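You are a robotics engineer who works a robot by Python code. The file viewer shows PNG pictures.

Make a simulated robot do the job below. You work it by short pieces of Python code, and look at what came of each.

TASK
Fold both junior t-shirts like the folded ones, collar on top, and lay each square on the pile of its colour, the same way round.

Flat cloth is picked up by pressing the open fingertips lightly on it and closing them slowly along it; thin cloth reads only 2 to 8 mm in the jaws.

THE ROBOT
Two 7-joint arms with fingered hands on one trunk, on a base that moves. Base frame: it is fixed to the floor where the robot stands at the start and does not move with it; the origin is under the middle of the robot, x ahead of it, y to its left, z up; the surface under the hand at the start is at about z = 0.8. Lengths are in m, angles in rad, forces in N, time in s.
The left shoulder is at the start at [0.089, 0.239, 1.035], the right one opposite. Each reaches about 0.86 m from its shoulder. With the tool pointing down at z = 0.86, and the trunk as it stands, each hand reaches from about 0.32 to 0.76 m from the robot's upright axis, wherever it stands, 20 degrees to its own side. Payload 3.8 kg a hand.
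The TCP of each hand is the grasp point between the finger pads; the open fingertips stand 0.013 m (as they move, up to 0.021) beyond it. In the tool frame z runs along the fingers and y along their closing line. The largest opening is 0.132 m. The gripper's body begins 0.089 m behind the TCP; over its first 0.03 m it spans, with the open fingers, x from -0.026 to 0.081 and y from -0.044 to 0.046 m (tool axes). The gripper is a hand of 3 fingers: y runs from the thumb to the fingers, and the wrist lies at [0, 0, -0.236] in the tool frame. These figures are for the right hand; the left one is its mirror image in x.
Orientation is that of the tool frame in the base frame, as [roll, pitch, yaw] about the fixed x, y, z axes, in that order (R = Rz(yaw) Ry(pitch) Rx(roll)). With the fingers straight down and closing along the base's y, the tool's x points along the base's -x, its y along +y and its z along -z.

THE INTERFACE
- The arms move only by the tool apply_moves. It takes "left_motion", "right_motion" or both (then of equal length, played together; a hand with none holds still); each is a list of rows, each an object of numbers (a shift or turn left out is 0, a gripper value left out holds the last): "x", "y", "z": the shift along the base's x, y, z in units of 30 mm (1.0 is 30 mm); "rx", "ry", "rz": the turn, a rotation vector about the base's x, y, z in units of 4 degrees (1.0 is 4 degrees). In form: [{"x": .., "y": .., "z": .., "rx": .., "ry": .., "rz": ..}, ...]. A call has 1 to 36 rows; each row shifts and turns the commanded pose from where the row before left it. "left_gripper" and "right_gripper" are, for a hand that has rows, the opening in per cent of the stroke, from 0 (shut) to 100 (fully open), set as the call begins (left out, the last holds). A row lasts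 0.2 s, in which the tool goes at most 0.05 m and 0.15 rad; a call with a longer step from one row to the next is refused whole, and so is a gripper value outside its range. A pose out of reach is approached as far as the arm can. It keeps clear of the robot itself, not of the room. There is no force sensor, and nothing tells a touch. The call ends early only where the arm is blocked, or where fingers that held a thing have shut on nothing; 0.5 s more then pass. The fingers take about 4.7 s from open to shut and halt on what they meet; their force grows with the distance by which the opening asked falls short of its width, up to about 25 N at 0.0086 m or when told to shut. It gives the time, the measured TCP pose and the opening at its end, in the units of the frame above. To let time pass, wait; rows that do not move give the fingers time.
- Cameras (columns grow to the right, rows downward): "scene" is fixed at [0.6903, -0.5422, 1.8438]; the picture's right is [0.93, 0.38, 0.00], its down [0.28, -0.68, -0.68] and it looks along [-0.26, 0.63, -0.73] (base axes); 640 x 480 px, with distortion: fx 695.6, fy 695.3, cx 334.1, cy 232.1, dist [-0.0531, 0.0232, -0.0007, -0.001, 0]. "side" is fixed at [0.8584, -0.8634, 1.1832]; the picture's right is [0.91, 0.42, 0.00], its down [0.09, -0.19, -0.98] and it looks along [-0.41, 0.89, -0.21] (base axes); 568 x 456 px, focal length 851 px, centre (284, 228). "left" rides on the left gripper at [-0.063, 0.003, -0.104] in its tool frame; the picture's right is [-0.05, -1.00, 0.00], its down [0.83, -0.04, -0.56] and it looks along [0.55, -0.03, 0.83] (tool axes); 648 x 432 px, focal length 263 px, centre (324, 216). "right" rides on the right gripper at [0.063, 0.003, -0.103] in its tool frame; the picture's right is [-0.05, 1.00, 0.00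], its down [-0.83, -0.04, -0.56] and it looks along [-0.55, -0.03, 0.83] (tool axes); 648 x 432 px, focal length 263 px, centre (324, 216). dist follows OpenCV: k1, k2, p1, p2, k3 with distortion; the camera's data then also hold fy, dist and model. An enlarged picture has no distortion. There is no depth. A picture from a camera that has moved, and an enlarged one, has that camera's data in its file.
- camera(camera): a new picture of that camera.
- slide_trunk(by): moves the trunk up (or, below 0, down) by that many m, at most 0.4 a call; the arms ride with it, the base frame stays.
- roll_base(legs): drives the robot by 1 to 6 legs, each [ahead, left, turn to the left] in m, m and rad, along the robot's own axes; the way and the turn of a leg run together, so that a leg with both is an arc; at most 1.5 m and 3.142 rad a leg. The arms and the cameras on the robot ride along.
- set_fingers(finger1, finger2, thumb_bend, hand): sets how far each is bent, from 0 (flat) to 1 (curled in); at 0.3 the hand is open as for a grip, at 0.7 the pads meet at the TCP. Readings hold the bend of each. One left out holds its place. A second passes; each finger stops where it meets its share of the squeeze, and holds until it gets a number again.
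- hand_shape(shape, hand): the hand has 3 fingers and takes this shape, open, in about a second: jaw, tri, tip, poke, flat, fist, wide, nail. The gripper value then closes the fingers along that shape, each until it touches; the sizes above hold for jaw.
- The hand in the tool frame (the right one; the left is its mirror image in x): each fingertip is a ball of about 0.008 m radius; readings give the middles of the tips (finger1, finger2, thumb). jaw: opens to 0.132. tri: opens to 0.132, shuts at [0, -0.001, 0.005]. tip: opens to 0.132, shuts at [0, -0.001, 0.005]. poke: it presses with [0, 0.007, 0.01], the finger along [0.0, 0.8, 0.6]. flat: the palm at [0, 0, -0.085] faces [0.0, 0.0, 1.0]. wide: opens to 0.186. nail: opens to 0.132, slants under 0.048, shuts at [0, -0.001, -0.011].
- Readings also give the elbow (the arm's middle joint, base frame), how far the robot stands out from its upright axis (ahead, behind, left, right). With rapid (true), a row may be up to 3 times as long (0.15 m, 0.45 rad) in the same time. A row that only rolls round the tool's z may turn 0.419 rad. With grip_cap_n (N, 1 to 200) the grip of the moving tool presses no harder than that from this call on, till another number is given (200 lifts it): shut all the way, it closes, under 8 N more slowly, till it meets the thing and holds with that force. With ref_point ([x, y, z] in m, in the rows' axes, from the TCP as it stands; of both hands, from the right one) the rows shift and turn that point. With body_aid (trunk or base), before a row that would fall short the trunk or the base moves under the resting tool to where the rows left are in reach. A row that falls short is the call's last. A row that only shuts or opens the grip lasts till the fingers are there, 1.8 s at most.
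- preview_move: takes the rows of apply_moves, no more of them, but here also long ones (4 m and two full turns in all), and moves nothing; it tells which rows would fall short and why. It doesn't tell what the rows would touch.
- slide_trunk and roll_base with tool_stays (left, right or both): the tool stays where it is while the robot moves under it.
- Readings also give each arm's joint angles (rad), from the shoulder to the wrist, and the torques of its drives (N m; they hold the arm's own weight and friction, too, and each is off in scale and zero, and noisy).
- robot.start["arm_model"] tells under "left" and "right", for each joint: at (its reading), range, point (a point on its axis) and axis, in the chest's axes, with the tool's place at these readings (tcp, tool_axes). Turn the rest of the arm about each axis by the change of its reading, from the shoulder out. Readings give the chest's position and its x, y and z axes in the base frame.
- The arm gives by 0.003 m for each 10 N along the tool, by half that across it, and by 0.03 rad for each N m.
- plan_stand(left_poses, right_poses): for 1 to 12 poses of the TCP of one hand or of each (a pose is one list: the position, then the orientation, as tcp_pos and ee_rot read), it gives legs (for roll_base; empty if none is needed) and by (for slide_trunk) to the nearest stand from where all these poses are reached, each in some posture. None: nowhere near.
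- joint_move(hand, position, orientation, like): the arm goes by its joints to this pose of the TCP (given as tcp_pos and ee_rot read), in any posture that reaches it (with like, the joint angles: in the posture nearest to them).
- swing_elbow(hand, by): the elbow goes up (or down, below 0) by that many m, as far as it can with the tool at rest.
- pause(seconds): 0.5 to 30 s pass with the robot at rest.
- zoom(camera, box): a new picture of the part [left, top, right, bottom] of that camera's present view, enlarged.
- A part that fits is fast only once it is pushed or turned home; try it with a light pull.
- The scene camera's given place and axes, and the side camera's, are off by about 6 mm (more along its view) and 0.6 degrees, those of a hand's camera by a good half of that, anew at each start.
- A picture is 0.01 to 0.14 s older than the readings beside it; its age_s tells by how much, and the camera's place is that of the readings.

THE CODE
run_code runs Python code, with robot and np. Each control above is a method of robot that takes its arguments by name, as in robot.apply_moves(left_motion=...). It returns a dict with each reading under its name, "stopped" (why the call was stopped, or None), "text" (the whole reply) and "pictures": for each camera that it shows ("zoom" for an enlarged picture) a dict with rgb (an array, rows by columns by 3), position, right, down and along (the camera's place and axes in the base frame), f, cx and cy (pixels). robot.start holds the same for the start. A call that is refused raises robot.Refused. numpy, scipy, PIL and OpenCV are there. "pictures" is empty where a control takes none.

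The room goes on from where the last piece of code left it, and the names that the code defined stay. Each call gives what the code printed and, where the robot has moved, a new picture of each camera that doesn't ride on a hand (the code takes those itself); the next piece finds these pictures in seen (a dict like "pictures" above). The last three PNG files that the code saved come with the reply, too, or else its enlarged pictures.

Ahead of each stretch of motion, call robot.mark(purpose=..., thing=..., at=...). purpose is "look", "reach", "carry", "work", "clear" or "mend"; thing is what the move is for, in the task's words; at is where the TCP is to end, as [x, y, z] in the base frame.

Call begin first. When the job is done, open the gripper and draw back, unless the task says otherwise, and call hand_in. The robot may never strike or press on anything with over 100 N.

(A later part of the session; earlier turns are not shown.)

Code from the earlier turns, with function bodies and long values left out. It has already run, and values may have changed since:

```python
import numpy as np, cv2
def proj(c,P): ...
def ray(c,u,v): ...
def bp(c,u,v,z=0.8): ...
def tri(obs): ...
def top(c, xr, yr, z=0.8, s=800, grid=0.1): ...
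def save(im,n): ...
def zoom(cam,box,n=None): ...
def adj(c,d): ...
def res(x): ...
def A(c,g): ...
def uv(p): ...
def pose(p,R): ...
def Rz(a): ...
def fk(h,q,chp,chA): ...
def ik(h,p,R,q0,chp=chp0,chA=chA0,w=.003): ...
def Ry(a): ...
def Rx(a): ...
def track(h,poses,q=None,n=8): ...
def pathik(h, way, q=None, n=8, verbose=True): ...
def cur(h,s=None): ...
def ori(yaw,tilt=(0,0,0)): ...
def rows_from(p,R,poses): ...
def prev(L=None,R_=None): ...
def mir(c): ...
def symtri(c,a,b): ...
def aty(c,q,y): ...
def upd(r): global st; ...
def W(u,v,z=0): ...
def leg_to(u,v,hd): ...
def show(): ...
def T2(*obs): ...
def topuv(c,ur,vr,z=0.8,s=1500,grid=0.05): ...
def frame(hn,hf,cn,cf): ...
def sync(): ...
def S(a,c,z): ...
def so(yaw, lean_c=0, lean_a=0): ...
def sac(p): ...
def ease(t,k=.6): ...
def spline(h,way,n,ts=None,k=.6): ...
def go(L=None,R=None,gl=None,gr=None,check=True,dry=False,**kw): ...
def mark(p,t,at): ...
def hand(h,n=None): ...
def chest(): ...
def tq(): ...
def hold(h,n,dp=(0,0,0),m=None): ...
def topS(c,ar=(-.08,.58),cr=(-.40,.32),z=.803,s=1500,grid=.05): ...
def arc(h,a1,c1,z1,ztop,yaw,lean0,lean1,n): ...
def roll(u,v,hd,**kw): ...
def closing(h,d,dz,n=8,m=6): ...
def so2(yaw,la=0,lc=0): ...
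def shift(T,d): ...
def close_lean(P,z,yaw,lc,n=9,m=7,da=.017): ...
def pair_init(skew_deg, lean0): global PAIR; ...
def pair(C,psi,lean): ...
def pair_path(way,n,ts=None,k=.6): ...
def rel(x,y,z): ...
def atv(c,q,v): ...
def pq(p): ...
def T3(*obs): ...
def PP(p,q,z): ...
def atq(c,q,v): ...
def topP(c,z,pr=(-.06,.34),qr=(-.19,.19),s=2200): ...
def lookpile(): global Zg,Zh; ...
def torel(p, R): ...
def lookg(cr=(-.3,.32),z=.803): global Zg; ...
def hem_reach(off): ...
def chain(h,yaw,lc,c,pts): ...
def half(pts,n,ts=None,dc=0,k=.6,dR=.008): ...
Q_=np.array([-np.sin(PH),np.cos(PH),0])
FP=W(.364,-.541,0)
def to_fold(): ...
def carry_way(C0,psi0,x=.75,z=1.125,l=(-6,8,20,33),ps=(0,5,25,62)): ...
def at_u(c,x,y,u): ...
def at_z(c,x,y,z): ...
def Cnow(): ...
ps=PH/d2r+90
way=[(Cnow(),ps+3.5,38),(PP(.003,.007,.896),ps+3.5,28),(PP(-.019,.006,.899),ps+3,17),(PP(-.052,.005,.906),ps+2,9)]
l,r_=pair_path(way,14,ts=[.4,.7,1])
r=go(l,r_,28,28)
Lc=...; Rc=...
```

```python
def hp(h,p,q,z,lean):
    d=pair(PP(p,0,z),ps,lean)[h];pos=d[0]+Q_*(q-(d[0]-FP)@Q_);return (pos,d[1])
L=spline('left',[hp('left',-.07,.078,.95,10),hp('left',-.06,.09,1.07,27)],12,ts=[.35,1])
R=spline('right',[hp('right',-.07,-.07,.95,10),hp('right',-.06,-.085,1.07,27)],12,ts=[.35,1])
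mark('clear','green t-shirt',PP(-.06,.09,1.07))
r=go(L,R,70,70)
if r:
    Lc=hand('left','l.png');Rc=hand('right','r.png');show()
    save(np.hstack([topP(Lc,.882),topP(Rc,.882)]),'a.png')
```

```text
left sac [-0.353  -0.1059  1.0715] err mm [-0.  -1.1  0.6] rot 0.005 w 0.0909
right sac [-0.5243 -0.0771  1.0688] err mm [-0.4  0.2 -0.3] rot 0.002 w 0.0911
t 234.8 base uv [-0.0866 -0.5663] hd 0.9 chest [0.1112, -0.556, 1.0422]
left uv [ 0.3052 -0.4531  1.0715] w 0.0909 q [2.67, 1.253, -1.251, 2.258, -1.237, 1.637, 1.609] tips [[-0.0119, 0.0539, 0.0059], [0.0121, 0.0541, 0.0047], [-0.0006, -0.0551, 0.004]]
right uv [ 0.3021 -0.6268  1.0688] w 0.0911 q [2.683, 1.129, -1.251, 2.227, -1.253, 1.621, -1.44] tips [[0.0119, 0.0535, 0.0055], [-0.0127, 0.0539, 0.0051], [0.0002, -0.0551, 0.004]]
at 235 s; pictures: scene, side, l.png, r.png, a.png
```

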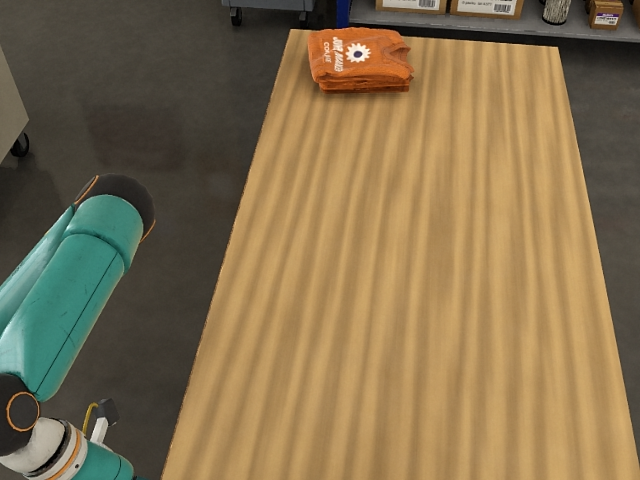

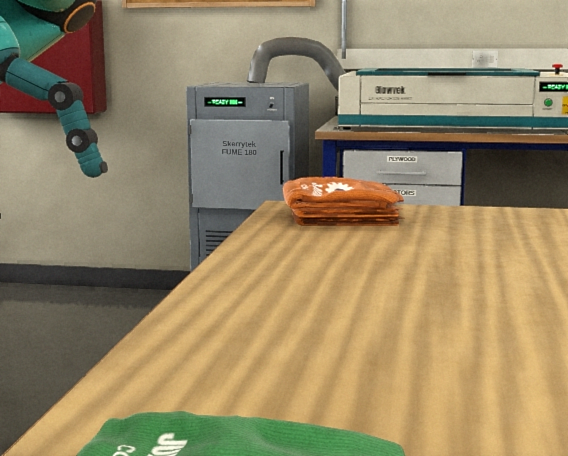

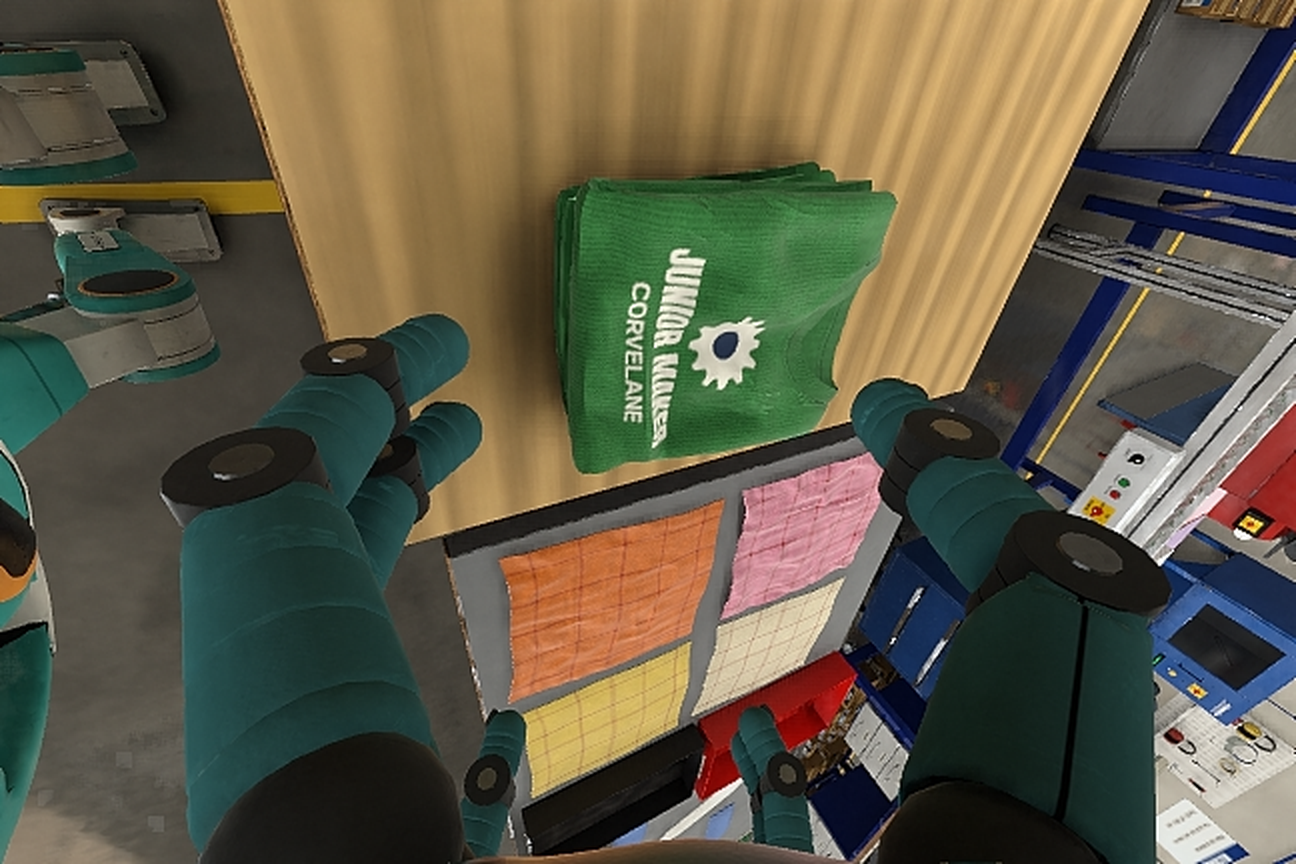

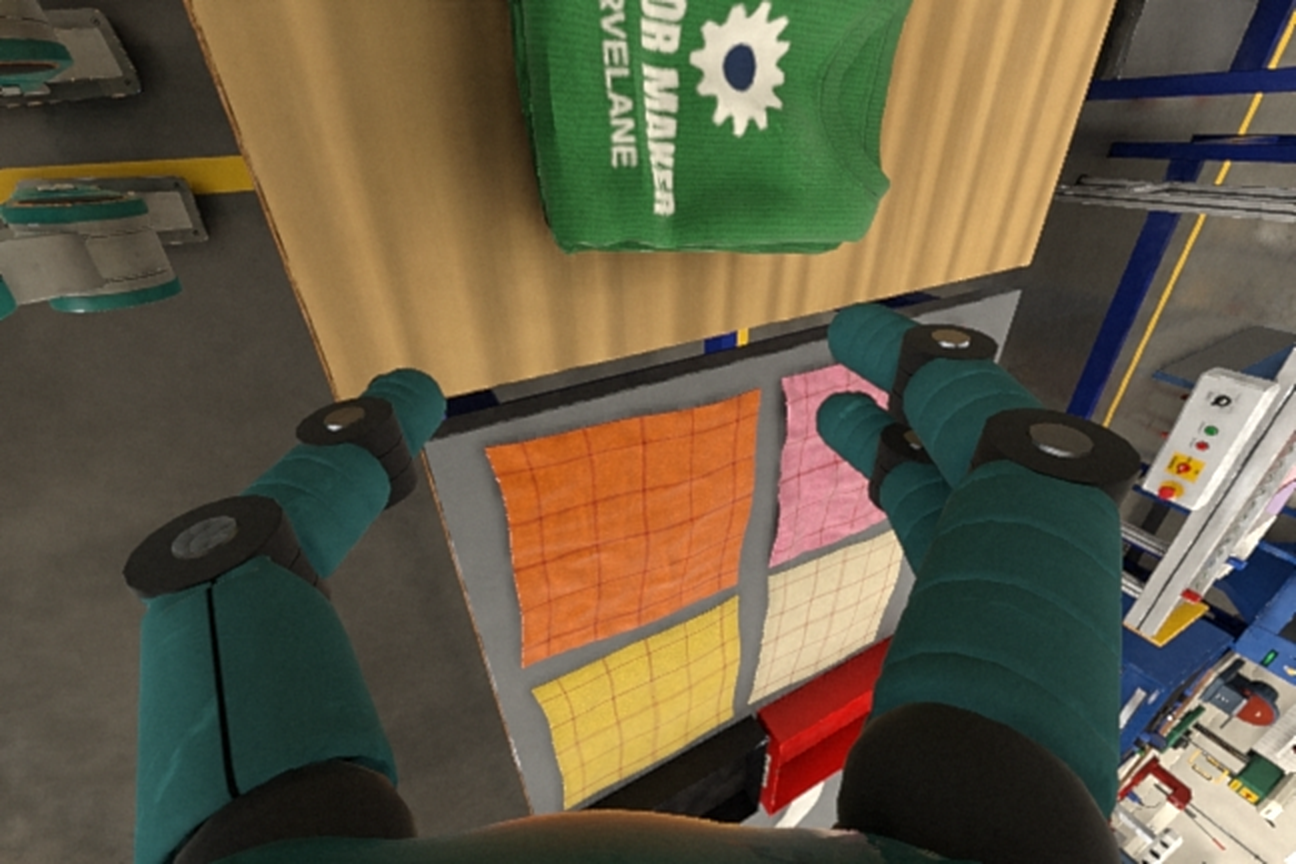

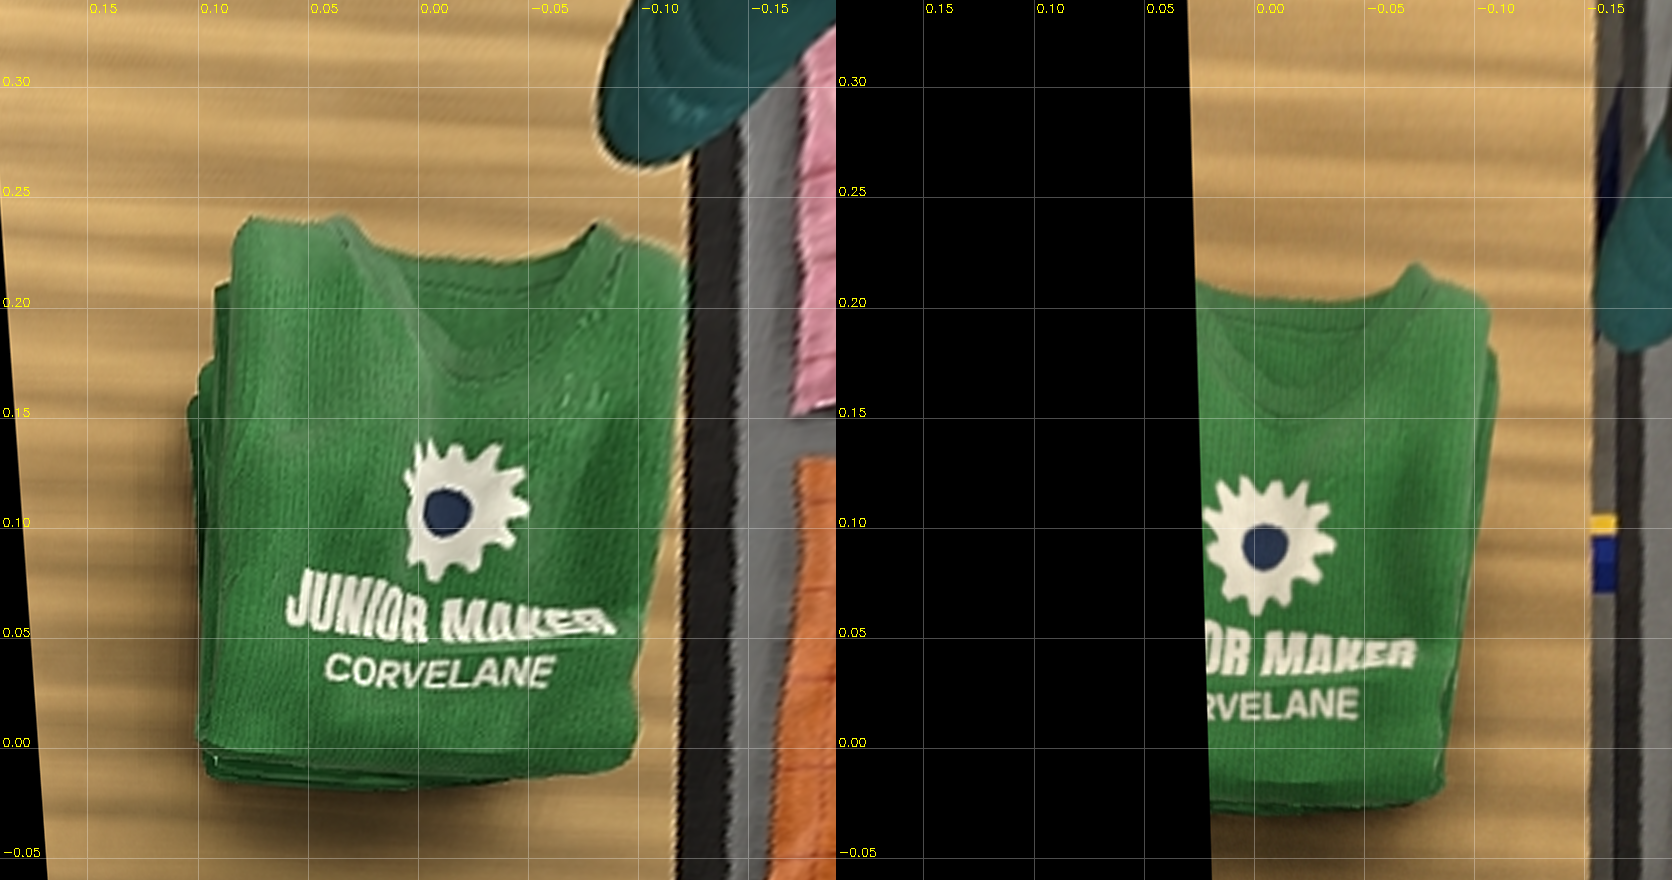

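```python
Zl=zoom('left',[260,65,470,250],'l.png')
Zo=zoom('scene',[285,10,435,110],'o.png')
Zs=zoom('side',[262,160,422,240],'s.png')
print('logo',T3((Lc,726,345),(Rc,740,68)),'tipR',T3((Lc,838,388),(Rc,889,185)),'cornerR',T3((Lc,585,472),(Rc,566,250)))
```

```text
logo (array([ 0.092 , -0.0052,  0.8916]), [[-4.6, -0.2], [6.0, -0.9]]) tipR (array([ 0.2245, -0.0728,  0.8851]), [[-3.5, -0.6], [4.7, -0.4]]) cornerR (array([-0.0149, -0.082 ,  0.8951]), [[-4.8, 0.6], [6.3, -1.0]])
at 235 s; pictures: l.png, o.png, s.png
```

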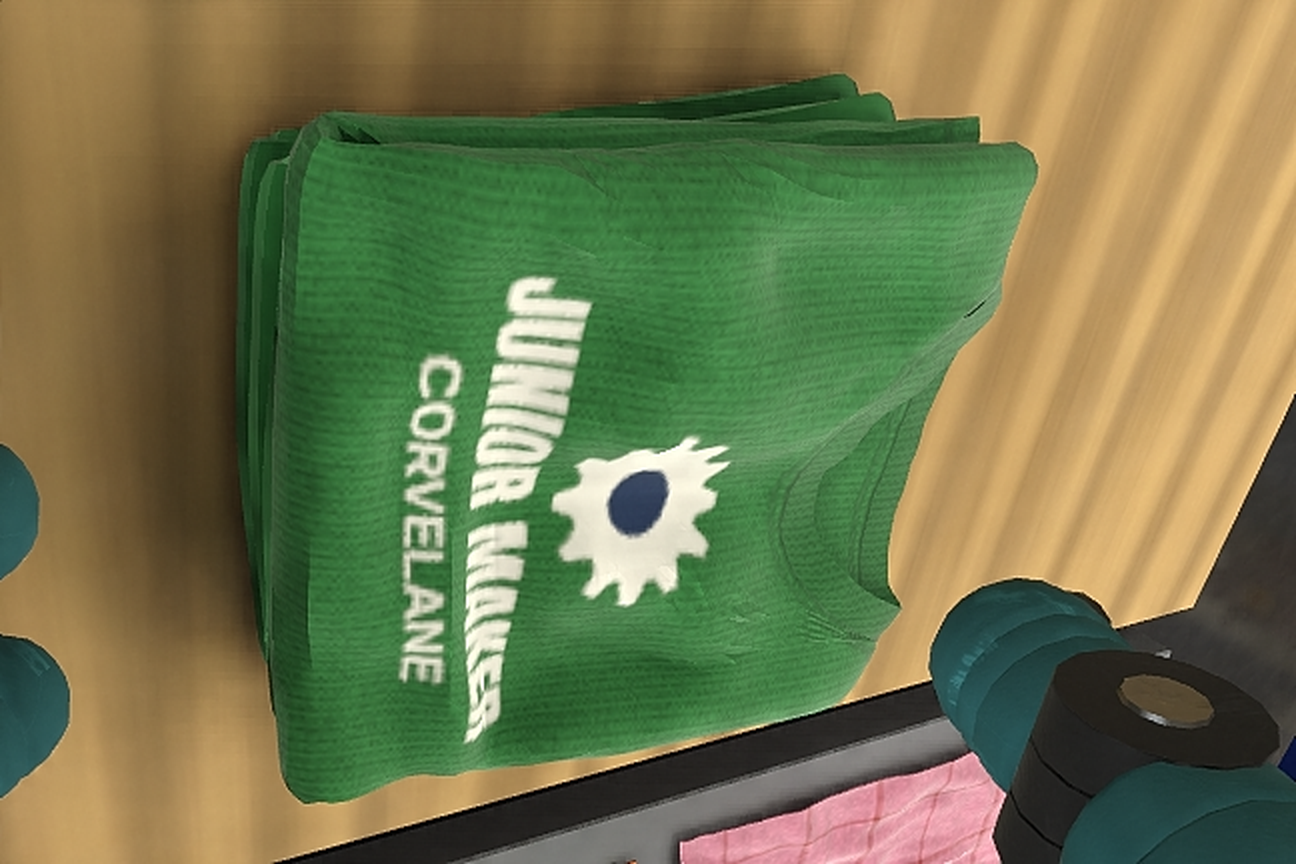

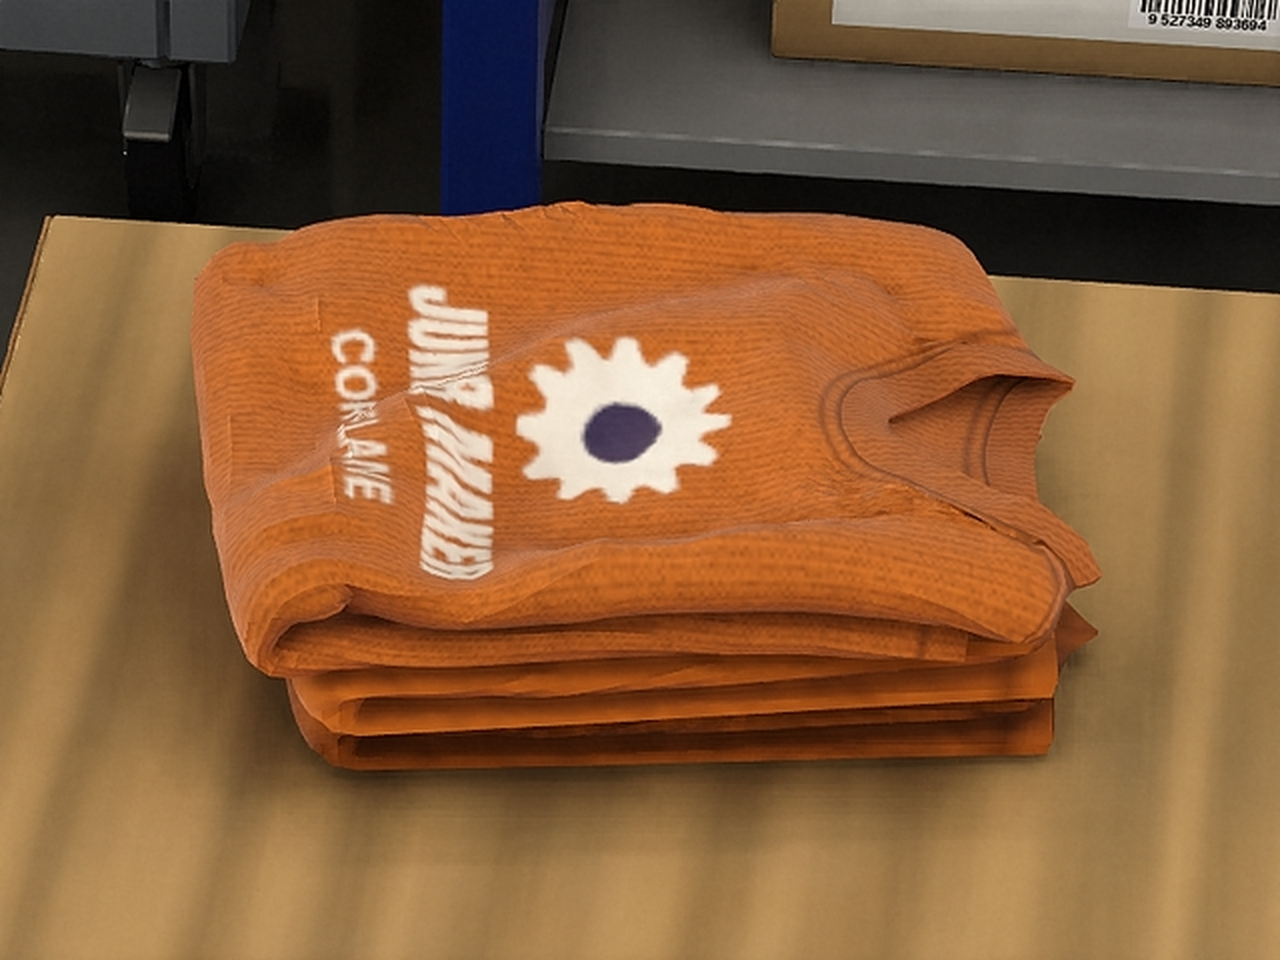

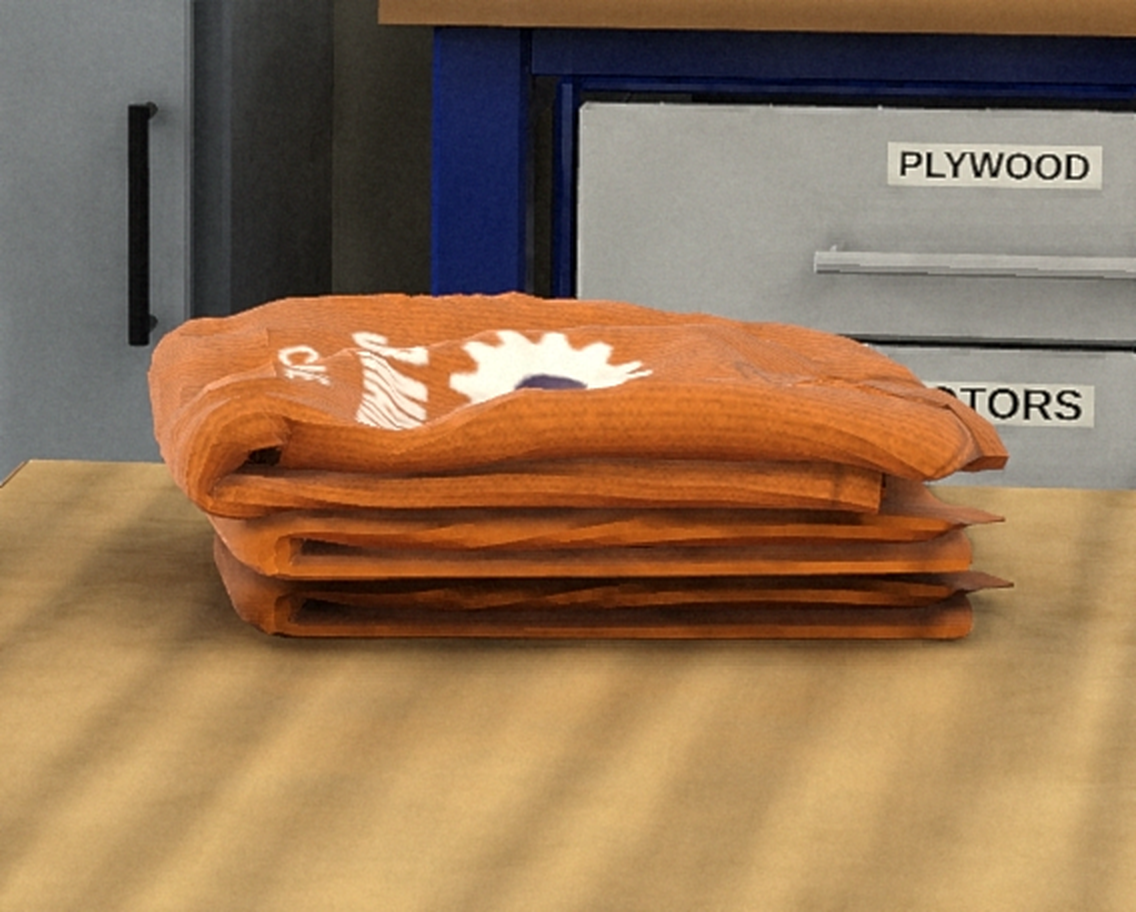

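Request:
hand_in()

```text
Handed in.
```

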